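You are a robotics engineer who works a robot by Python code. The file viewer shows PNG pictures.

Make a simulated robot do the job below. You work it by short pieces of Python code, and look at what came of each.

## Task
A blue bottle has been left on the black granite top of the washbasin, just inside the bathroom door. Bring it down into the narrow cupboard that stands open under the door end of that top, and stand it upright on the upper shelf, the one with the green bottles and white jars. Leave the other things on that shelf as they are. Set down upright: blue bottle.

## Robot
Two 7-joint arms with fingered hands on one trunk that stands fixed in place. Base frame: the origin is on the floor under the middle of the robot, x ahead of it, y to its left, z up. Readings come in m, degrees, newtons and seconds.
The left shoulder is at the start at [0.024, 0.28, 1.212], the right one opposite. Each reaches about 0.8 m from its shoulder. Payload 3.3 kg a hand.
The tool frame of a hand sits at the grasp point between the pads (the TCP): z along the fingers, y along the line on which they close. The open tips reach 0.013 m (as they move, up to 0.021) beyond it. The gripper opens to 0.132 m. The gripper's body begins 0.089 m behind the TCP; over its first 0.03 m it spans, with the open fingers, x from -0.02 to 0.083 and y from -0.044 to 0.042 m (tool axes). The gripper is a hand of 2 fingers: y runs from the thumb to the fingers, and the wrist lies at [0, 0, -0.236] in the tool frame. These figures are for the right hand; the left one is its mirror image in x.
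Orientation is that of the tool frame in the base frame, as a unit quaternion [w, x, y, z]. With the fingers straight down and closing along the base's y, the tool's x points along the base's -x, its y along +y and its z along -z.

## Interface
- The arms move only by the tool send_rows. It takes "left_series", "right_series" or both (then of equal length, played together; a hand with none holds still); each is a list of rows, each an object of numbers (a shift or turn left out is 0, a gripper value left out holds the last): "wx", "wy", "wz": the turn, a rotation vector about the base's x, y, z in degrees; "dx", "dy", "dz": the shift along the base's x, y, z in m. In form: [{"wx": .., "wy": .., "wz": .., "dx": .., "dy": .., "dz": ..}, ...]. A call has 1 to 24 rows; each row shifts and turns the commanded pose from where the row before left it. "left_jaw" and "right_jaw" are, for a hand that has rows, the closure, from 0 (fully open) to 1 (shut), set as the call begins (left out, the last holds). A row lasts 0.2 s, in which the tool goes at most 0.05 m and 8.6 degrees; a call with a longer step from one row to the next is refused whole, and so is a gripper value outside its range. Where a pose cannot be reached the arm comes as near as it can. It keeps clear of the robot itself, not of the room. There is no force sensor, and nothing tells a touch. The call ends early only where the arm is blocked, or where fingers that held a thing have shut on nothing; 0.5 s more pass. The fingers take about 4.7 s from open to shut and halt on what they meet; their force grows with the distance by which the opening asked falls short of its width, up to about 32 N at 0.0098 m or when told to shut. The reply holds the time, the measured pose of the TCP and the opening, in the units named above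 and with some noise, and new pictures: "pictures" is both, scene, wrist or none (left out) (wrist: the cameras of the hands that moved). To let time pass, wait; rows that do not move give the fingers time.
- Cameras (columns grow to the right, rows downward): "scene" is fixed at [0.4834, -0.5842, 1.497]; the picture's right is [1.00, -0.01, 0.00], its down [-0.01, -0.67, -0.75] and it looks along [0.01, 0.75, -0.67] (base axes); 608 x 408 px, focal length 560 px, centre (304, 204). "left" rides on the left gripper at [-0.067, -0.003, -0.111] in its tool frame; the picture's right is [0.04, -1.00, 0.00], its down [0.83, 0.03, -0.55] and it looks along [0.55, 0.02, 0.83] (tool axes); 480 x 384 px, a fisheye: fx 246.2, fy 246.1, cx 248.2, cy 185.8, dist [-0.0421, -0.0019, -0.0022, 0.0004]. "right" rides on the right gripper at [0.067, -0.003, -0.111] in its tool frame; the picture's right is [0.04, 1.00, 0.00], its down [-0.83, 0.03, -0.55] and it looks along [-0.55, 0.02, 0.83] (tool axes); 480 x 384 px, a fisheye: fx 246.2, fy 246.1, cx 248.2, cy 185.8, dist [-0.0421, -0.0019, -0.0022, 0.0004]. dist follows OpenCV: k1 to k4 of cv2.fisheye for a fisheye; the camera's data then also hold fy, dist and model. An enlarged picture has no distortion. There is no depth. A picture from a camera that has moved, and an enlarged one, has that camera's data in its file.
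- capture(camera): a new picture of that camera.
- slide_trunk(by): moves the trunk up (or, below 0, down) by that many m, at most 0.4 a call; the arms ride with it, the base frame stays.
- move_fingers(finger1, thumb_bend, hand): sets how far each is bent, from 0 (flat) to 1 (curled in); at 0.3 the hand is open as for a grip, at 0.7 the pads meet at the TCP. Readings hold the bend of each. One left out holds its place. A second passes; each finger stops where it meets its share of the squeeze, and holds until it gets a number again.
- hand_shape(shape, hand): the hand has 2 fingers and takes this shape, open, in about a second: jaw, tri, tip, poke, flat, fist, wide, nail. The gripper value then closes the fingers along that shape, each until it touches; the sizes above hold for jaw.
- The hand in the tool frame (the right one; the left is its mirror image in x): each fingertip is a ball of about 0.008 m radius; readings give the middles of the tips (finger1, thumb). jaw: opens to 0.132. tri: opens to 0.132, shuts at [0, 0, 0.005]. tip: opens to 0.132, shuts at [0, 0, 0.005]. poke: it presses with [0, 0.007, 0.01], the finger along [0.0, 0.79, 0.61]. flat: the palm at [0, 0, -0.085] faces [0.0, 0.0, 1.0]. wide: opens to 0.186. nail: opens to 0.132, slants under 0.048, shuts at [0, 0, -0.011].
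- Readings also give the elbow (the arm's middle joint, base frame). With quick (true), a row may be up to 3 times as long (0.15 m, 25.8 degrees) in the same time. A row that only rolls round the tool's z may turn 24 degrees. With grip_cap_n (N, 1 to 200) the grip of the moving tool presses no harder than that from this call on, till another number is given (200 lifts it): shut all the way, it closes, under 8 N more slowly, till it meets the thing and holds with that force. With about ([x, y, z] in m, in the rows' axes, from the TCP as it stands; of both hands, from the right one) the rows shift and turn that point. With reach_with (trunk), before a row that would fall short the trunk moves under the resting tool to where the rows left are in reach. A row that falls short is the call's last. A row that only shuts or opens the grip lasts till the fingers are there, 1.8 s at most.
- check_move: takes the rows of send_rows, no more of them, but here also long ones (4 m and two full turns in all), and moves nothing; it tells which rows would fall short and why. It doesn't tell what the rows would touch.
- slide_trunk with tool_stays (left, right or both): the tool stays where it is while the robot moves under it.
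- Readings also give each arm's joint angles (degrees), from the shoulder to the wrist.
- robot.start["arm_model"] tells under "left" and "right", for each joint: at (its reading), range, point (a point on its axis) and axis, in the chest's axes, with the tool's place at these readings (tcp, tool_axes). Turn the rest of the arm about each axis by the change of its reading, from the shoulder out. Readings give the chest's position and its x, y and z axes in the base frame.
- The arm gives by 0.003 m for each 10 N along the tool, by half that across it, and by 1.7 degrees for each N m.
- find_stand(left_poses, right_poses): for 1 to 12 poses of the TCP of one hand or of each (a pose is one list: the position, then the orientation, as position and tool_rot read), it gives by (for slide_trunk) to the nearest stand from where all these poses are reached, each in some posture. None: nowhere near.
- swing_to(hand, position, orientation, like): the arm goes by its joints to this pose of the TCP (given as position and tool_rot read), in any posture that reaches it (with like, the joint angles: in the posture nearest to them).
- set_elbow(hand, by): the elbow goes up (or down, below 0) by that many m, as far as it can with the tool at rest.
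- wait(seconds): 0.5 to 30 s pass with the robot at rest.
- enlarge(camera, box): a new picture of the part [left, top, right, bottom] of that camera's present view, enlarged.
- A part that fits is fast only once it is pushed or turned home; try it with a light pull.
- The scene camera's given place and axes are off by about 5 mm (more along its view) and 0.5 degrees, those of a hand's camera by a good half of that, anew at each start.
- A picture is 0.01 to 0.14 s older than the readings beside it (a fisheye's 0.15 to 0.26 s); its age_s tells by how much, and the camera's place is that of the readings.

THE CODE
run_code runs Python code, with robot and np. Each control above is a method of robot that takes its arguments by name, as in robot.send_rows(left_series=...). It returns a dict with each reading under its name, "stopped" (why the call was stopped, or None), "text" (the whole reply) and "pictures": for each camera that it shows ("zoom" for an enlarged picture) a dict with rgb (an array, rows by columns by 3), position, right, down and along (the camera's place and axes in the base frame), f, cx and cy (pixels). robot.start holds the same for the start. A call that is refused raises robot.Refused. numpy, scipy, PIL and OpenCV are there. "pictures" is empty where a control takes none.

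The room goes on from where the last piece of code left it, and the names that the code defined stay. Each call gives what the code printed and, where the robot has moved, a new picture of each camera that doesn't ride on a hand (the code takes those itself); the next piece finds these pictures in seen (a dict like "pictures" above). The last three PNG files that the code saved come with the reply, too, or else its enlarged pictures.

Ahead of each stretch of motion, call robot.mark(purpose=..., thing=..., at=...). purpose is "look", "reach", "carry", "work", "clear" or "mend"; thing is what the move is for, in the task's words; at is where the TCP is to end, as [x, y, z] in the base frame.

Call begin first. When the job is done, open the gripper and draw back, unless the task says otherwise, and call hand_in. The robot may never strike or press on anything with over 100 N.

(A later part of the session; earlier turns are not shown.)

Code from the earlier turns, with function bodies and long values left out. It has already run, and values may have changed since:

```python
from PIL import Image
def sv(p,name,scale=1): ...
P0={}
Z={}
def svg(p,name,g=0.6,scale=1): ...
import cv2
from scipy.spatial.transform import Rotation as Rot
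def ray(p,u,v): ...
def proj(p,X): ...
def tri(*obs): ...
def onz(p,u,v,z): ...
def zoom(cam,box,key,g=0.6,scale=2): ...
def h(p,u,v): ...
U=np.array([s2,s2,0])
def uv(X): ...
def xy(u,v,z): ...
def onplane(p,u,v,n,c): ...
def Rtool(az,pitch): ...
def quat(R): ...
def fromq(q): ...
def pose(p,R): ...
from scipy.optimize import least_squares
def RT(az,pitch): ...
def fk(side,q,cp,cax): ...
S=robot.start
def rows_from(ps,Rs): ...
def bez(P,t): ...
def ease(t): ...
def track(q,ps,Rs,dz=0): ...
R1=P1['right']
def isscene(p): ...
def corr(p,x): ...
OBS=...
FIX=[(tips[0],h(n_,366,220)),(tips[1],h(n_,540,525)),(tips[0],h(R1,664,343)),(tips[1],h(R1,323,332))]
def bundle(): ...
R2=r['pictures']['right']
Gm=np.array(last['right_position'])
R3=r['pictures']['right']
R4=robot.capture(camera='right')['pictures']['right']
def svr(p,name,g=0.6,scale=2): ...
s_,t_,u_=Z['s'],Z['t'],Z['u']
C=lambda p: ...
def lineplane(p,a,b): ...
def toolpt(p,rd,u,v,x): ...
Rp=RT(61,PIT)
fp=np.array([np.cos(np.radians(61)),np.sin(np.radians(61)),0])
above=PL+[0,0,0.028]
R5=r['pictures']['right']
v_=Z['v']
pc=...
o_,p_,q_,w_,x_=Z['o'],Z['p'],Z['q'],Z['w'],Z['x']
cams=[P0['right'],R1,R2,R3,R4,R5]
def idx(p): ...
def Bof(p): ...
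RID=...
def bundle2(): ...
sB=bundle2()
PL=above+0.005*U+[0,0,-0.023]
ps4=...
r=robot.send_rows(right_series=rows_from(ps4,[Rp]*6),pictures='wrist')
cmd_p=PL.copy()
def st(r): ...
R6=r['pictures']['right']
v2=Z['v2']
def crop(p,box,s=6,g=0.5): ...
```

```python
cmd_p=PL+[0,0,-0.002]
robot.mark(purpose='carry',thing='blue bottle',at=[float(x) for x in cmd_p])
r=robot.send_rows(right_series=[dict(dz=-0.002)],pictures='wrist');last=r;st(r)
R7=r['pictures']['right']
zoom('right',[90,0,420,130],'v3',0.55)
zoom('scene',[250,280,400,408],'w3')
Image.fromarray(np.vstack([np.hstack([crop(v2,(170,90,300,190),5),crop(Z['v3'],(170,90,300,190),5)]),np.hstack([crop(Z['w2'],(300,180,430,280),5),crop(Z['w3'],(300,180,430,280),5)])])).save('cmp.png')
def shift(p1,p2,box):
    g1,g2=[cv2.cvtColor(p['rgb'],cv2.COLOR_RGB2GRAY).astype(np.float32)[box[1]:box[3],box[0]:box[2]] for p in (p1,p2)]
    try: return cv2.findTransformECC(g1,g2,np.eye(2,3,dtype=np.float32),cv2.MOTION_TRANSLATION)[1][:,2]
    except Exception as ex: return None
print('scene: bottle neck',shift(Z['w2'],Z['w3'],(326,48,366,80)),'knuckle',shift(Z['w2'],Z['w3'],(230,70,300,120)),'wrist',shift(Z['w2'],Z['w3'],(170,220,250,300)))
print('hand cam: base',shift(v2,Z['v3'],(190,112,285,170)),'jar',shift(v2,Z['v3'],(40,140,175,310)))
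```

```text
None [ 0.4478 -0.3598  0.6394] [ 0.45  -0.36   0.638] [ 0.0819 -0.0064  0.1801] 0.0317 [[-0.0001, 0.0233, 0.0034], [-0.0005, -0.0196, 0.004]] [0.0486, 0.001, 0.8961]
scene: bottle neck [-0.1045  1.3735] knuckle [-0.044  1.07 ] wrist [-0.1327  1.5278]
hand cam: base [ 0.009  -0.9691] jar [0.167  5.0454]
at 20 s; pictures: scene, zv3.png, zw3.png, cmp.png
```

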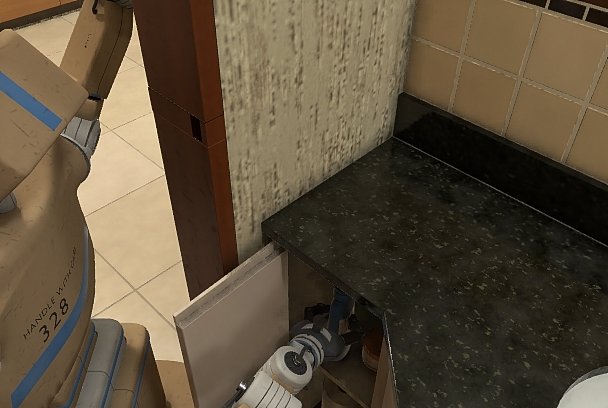

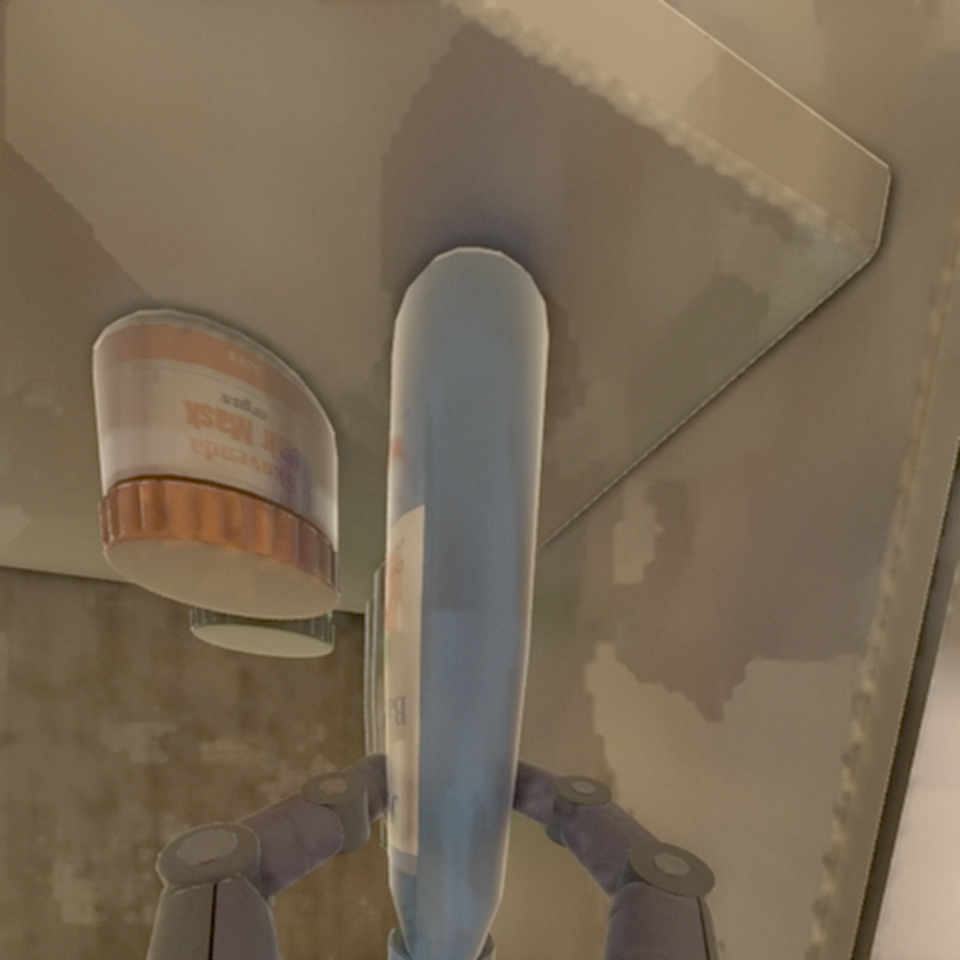

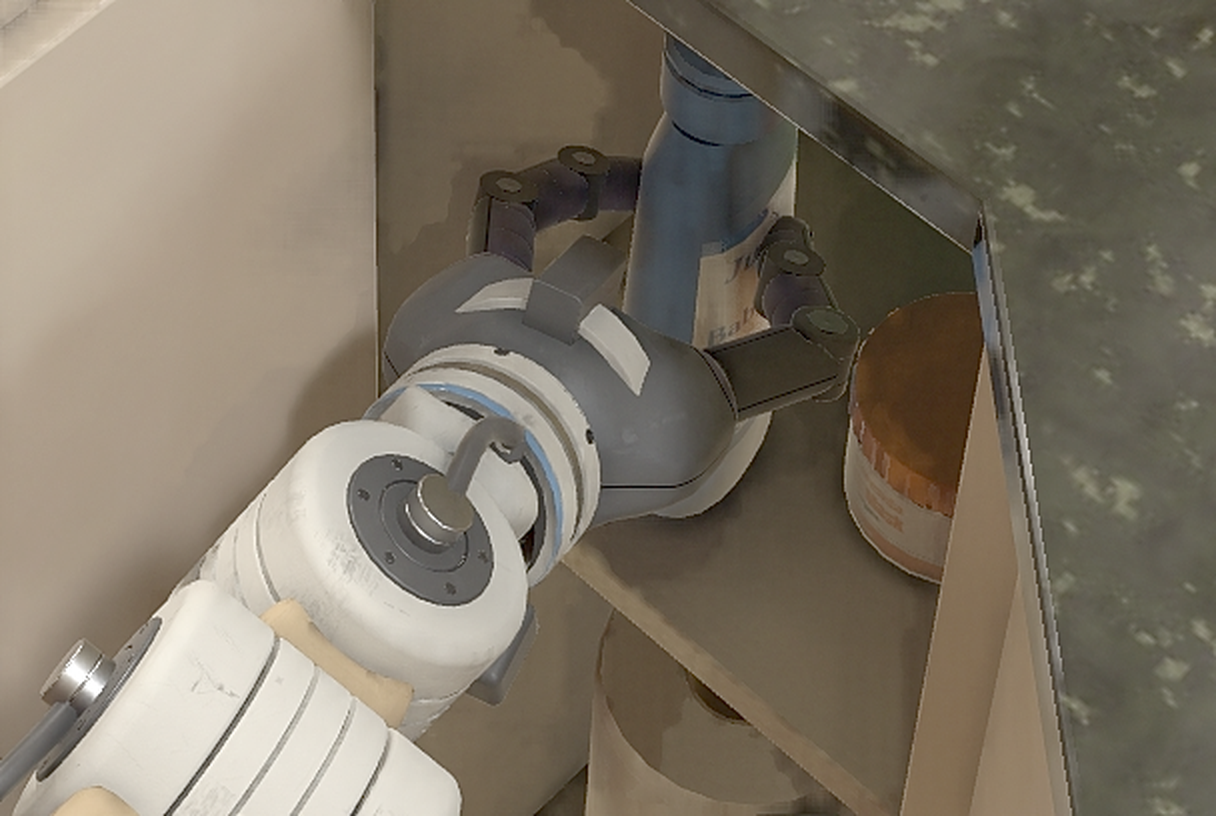

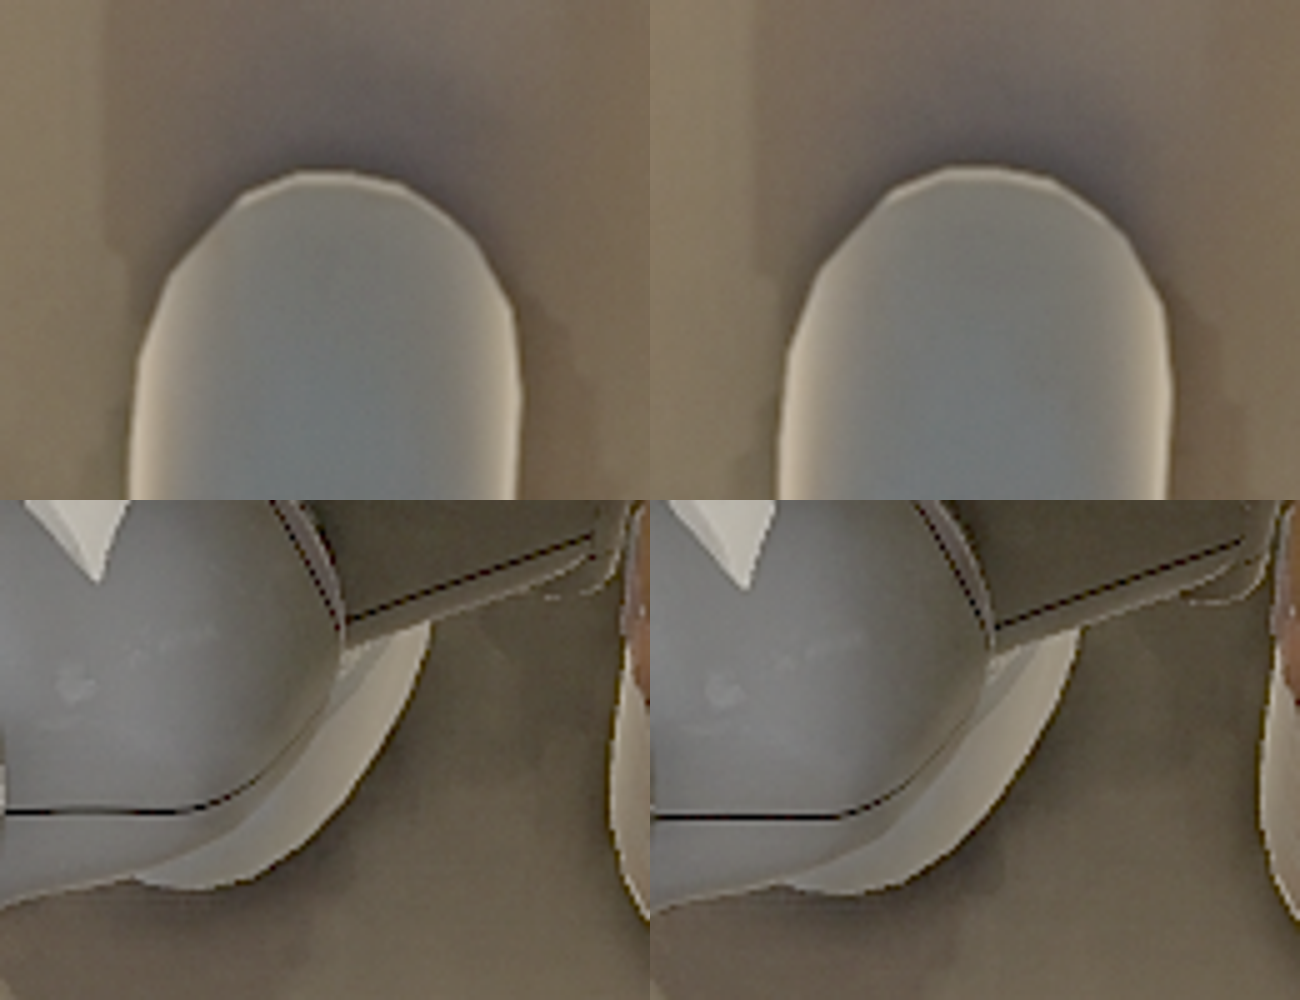

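```python
zoom('right',[90,0,420,130],'v4',0.55)
zoom('scene',[250,280,400,408],'w4')
def rep(a,b,c_,d_):
    print('scene: neck',shift(Z[a],Z[b],(326,52,366,80)),'label',shift(Z[a],Z[b],(340,112,372,160)),'base',shift(Z[a],Z[b],(350,238,380,262)),'knuckle',shift(Z[a],Z[b],(230,70,300,120)),'wrist',shift(Z[a],Z[b],(170,220,250,300)),'jar',shift(Z[a],Z[b],(430,200,480,290)))
    print('hand cam: base',shift(Z[c_],Z[d_],(190,112,285,170)),'jar',shift(Z[c_],Z[d_],(40,140,175,310)),'label',shift(Z[c_],Z[d_],(194,245,230,280)),'knuckle',shift(Z[c_],Z[d_],(70,400,140,470)))
rep('w3','w4','v3','v4');rep('w2','w4','v2','v4')
```

```text
scene: neck [0.0049 0.0019] label [ 0.0106 -0.0089] base [-0.016  -0.0065] knuckle [-0.0302  0.0076] wrist [0.0012 0.0014] jar [0.0043 0.0175]
hand cam: base [-0.0029  0.0105] jar [-0.0036  0.0033] label [0.0078 0.0184] knuckle [0.0022 0.0073]
scene: neck [-0.1035  1.3082] label [-0.103   1.1106] base [-0.0145  0.8774] knuckle [-0.0247  1.0701] wrist [-0.1286  1.5318] jar [-0.0041 -0.0168]
hand cam: base [ 0.0352 -0.9539] jar [0.1547 5.0366] label [-0.0363  0.198 ] knuckle [0.0223 0.1819]
at 20 s; pictures: zv4.png, zw4.png
```

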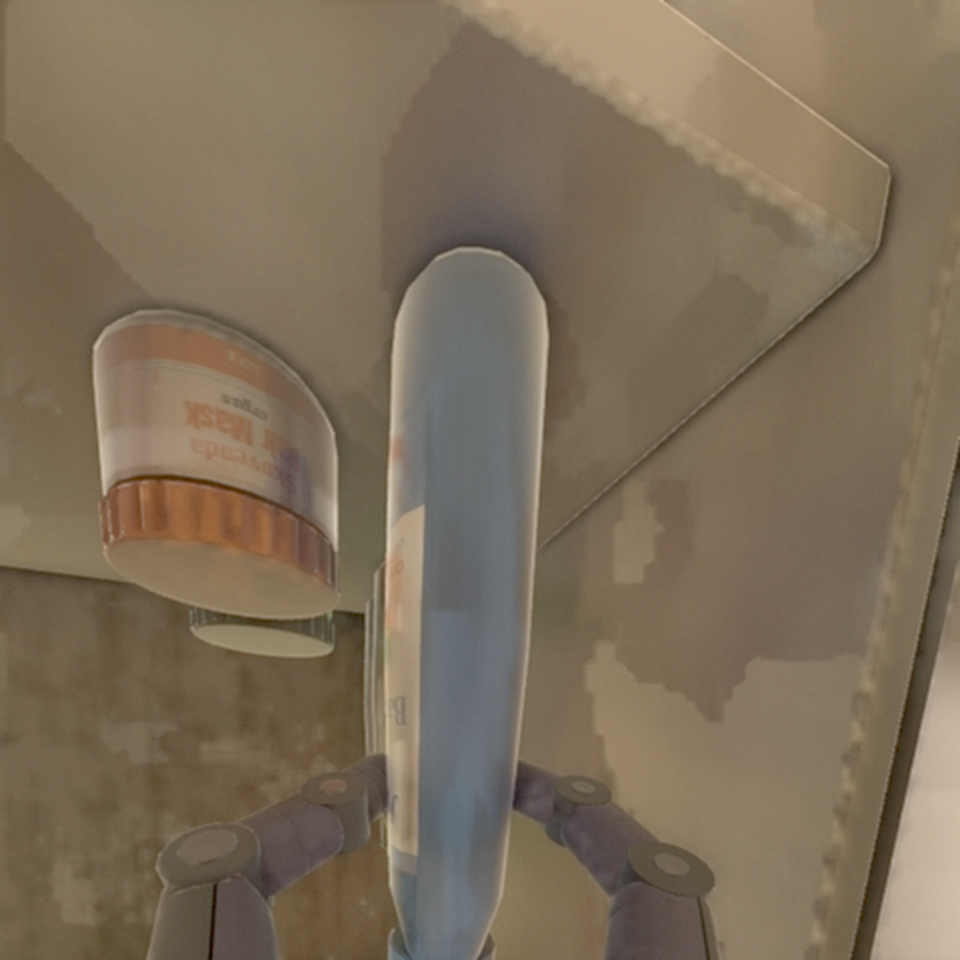

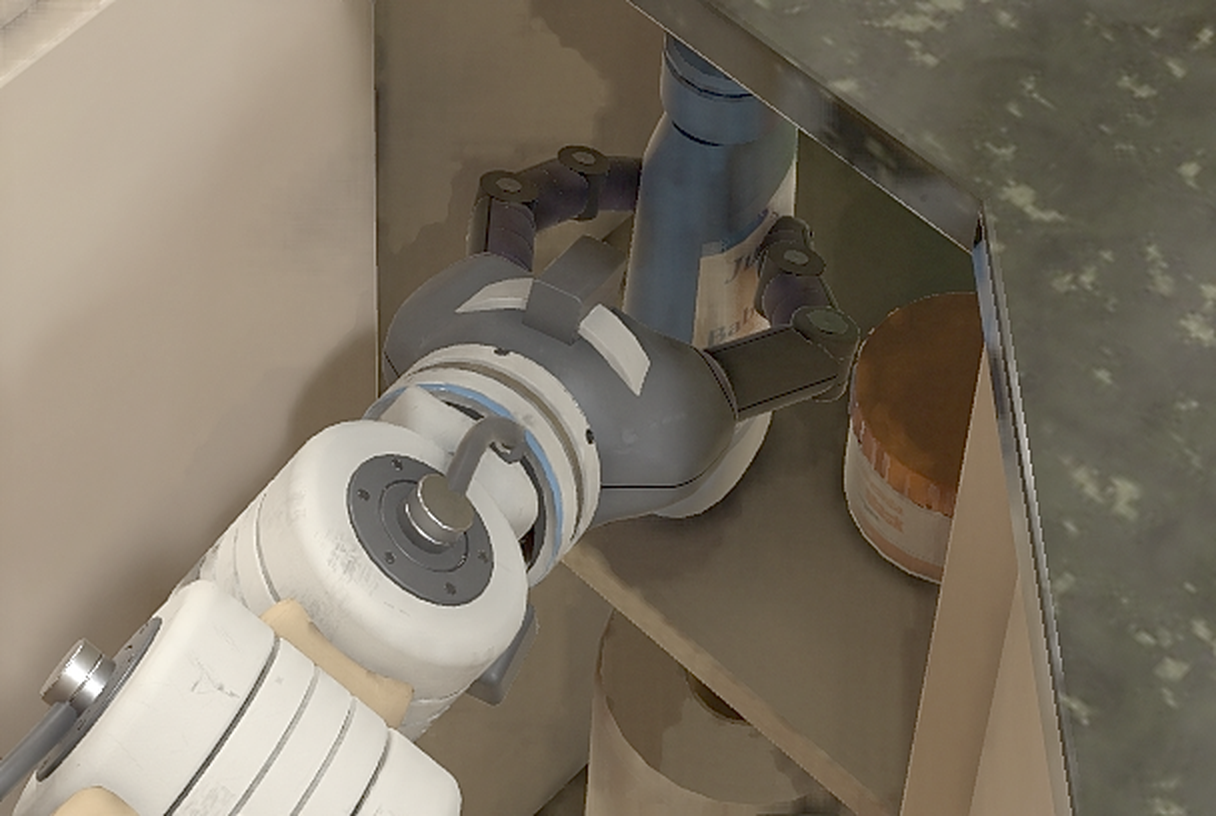

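```python
R8=robot.capture(camera='right')['pictures']['right']
def shiftg(p1,p2,box):
    gs=[]
    for p in (p1,p2):
        g_=cv2.GaussianBlur(p['rgb'].astype(np.float32),(0,0),0.8)
        m=np.sqrt((cv2.Sobel(g_,cv2.CV_32F,1,0)**2+cv2.Sobel(g_,cv2.CV_32F,0,1)**2).sum(2))
        gs.append(np.ascontiguousarray(np.sqrt(m)[box[1]:box[3],box[0]:box[2]]))
    try: return cv2.findTransformECC(gs[0],gs[1],np.eye(2,3,dtype=np.float32),cv2.MOTION_TRANSLATION)[1][:,2].round(2)
    except Exception: return None
for nm,P in [('on counter',R2),('lifted',R3),('lowered',R4),('hover',R5),('down',R6),('settled',R7),('now',R8)]:
    print(nm,'label low',shiftg(R5,P,(224,24,246,44)),'B',shiftg(R5,P,(217,115,238,142)),'label top',shiftg(R5,P,(221,205,238,222)),'cap',shiftg(R5,P,(220,295,272,320)),'knuckle',shiftg(R5,P,(160,160,200,190)),'palm',shiftg(R5,P,(180,335,320,365)))
print(last['right_joint angles'])
```

```text
on counter label low [-0.01  0.35] B [-0.03  0.7 ] label top None cap [3.31 1.75] knuckle None palm [1.28 0.01]
lifted label low [-0.09  0.15] B [0.21 0.45] label top [0.36 0.58] cap [2.54 0.67] knuckle None palm [ 1.87 -0.21]
lowered label low [ 0.39 -0.13] B [0.35 1.1 ] label top [0.22 0.44] cap [-1.11  0.03] knuckle [-0.57  0.03] palm [ 2.   -0.85]
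hover label low [0. 0.] B [-0. -0.] label top [ 0. -0.] cap [0. 0.] knuckle [-0. -0.] palm [-0. -0.]
down label low [ 0.09 -0.09] B [0.09 0.37] label top [0.01 0.39] cap [ 0.37 -0.11] knuckle [0.08 0.13] palm [-2.26  0.64]
settled label low [ 0.02 -0.17] B [0.07 0.68] label top [-0.01  0.56] cap [ 0.26 -0.35] knuckle [0.02 0.19] palm [-2.14  0.69]
now label low [ 0.04 -0.19] B [0.06 0.71] label top [0.02 0.55] cap [ 0.34 -0.38] knuckle [-0.04  0.19] palm [-2.33  0.67]
[74.8, 18.5, -74.3, 82.3, -25.1, -10.6, -24.6]
at 20 s; pictures: none, as the robot has not moved
```

```python
END=xy(0.29,-0.402,0.675)
robot.mark(purpose='clear',thing='blue bottle',at=[float(x) for x in END])
r=robot.send_rows(right_series=[{}],right_jaw=0.46,pictures='wrist');last=r;st(r)
svg(r['pictures']['right'],'r9.png',0.6,2)
zoom('right',[90,0,420,130],'v5',0.55)
zoom('scene',[250,280,400,408],'w5')
rep('w4','w5','v4','v5')
```

```text
None [ 0.4475 -0.3601  0.6399] [ 0.45  -0.36   0.638] [-0.0014 -0.0554  0.1271] 0.0698 [[0.0, 0.0429, 0.0049], [-0.0001, -0.044, 0.0044]] [0.0483, 0.001, 0.8962]
scene: neck [-2.0026  4.904 ] label [-0.0801  1.9692] base [-0.6978  3.2295] knuckle None wrist [-0.3173  0.4853] jar [0.0348 0.0727]
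hand cam: base [  1.1673 -11.9194] jar [-0.5113 -1.1535] label [ 0.6524 -9.8758] knuckle [-10.9414  -8.7777]
at 21 s; pictures: scene, r9.png, zv5.png, zw5.png
```

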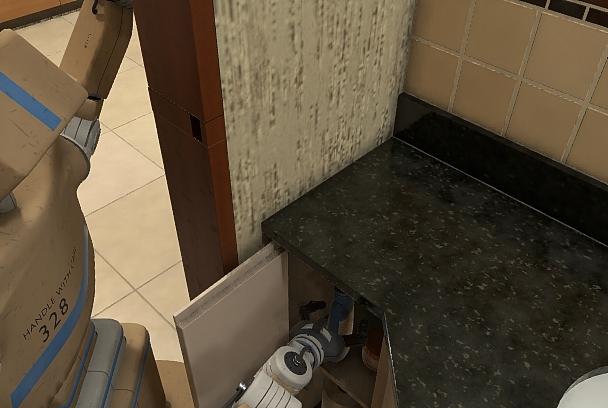

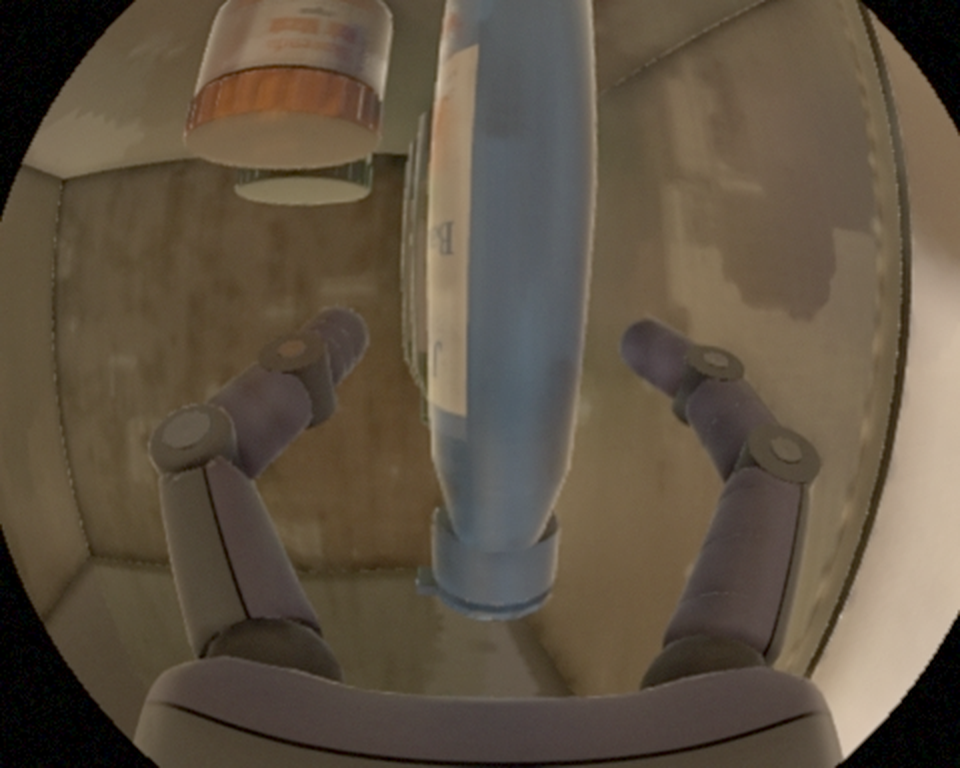

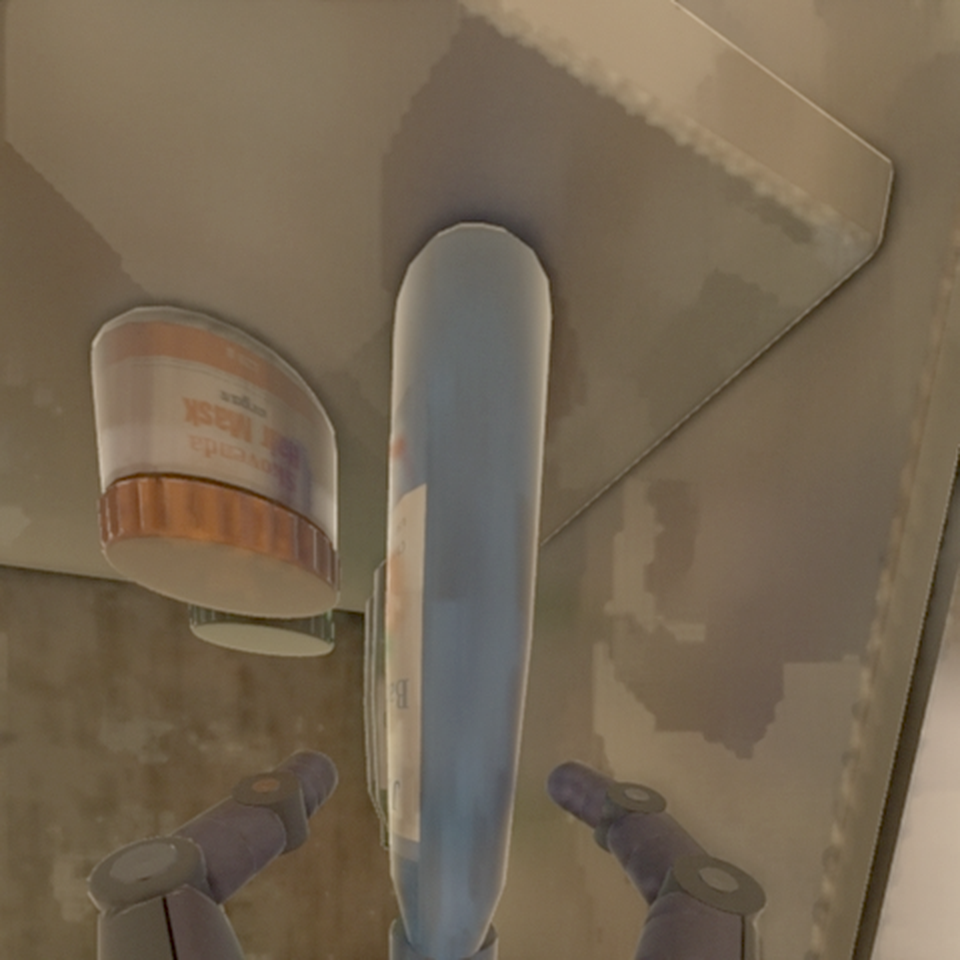

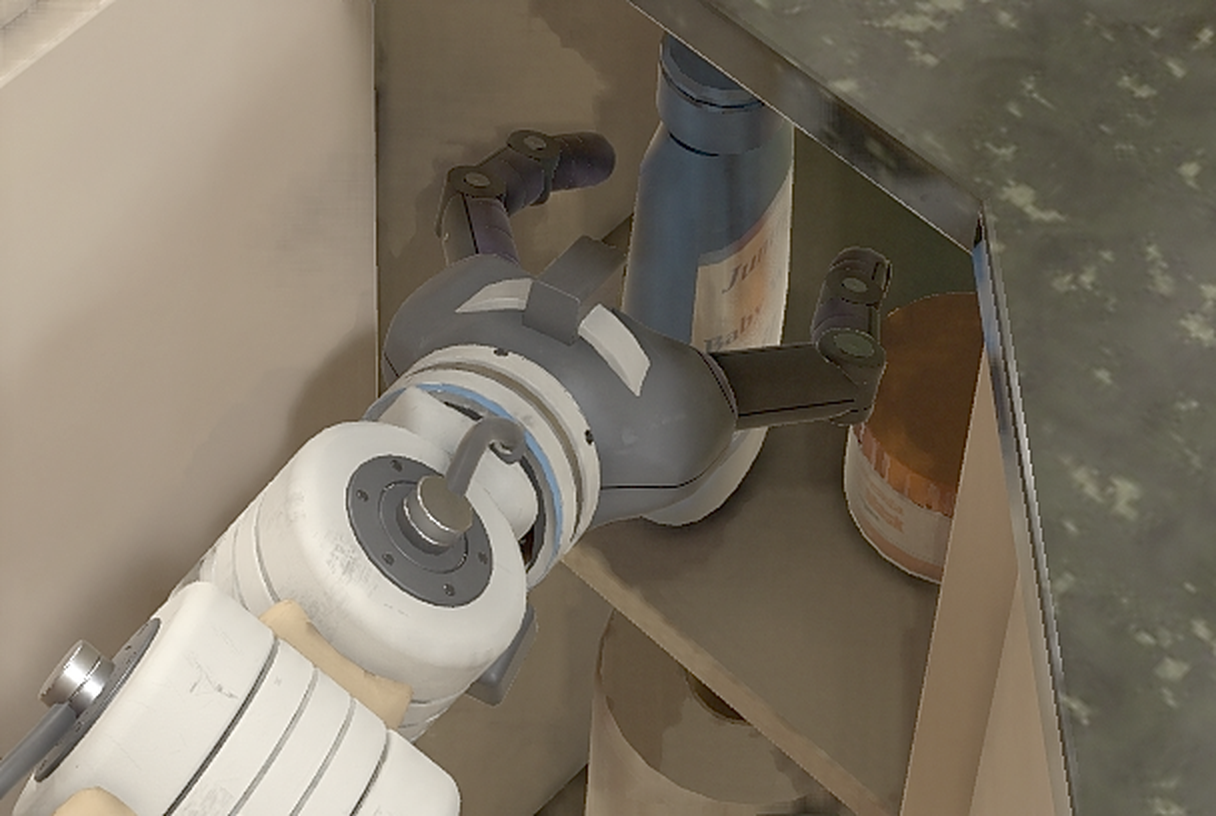

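```python
END=cmd_p-0.15*fp+[0,0,0.02]
n=8
ps5=[cmd_p+(END-cmd_p)*ease(i/n) for i in range(n+1)]
rows5=rows_from(ps5,[Rp]*(n+1))
ck=robot.check_move(right_series=rows5)['text'];print(ck,uv(END))
S_=S; S=dict(S); S['chest position']=last['chest position']; S['chest axes']=last['chest axes']
T=track(last['right_joint angles'],ps5,[Rp]*(n+1)); el=uv(T[-1][1][3]); print('elbow',el)
if ck.startswith('every row') and el[0]>-0.2:
    robot.mark(purpose='clear',thing='blue bottle',at=[float(x) for x in END])
    r=robot.send_rows(right_series=rows5,pictures='wrist');last=r;cmd_p=END;st(r);print(uv(r['right_elbow']))
    svr(robot.capture(camera='right')['pictures']['right'],'r10.png',0.6,2)
    zoom('scene',[160,210,400,408],'q2')
```

```text
every row is in reach
right fingertips at the last pose, as now bent (base frame): [[0.463, -0.044, 0.657], [0.539, -0.087, 0.657]] [ 0.3058 -0.4013  0.658 ]
elbow [-0.158  -0.5145  0.7847]
None [ 0.3027 -0.4009  0.6573] [ 0.3058 -0.4013  0.658 ] [ 0.184  -0.0584  0.0656] 0.0698 [[0.0, 0.0429, 0.0049], [-0.0001, -0.044, 0.0044]] [0.0477, -0.0005, 0.8974]
[-0.164  -0.5154  0.7868]
at 23 s; pictures: scene, r10.png, zq2.png
```

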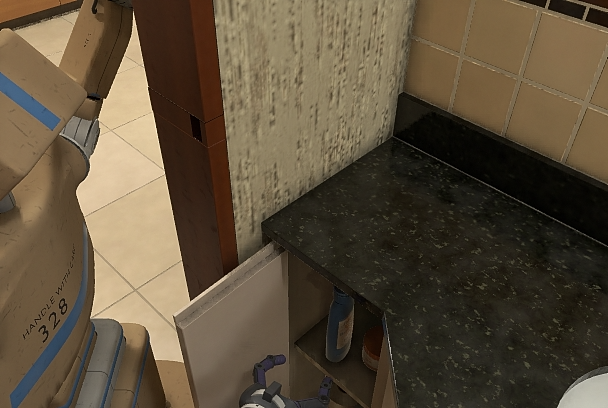

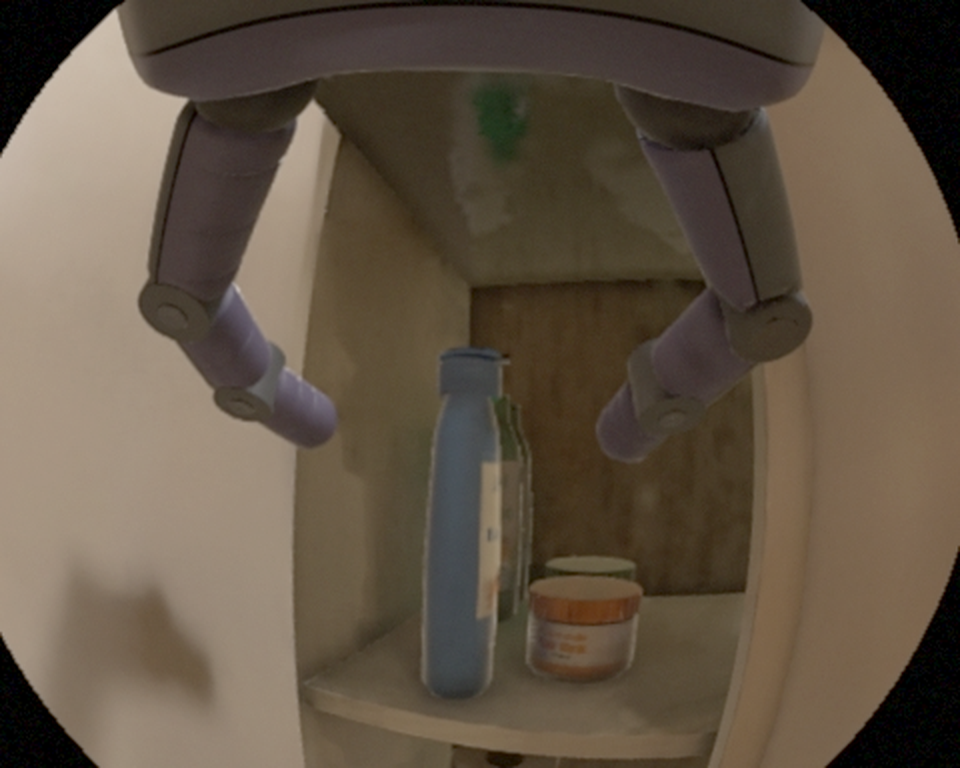

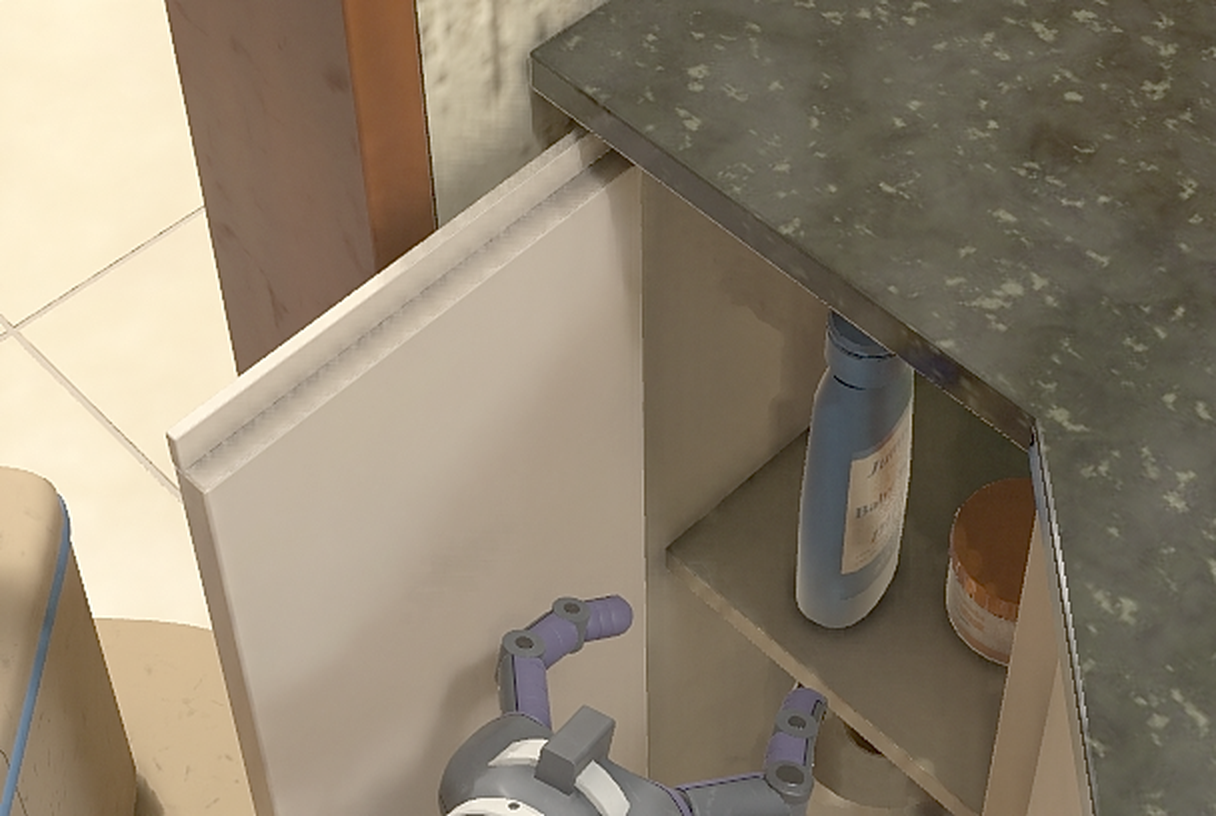

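Request:
hand_in()

```text
Handed in.
```

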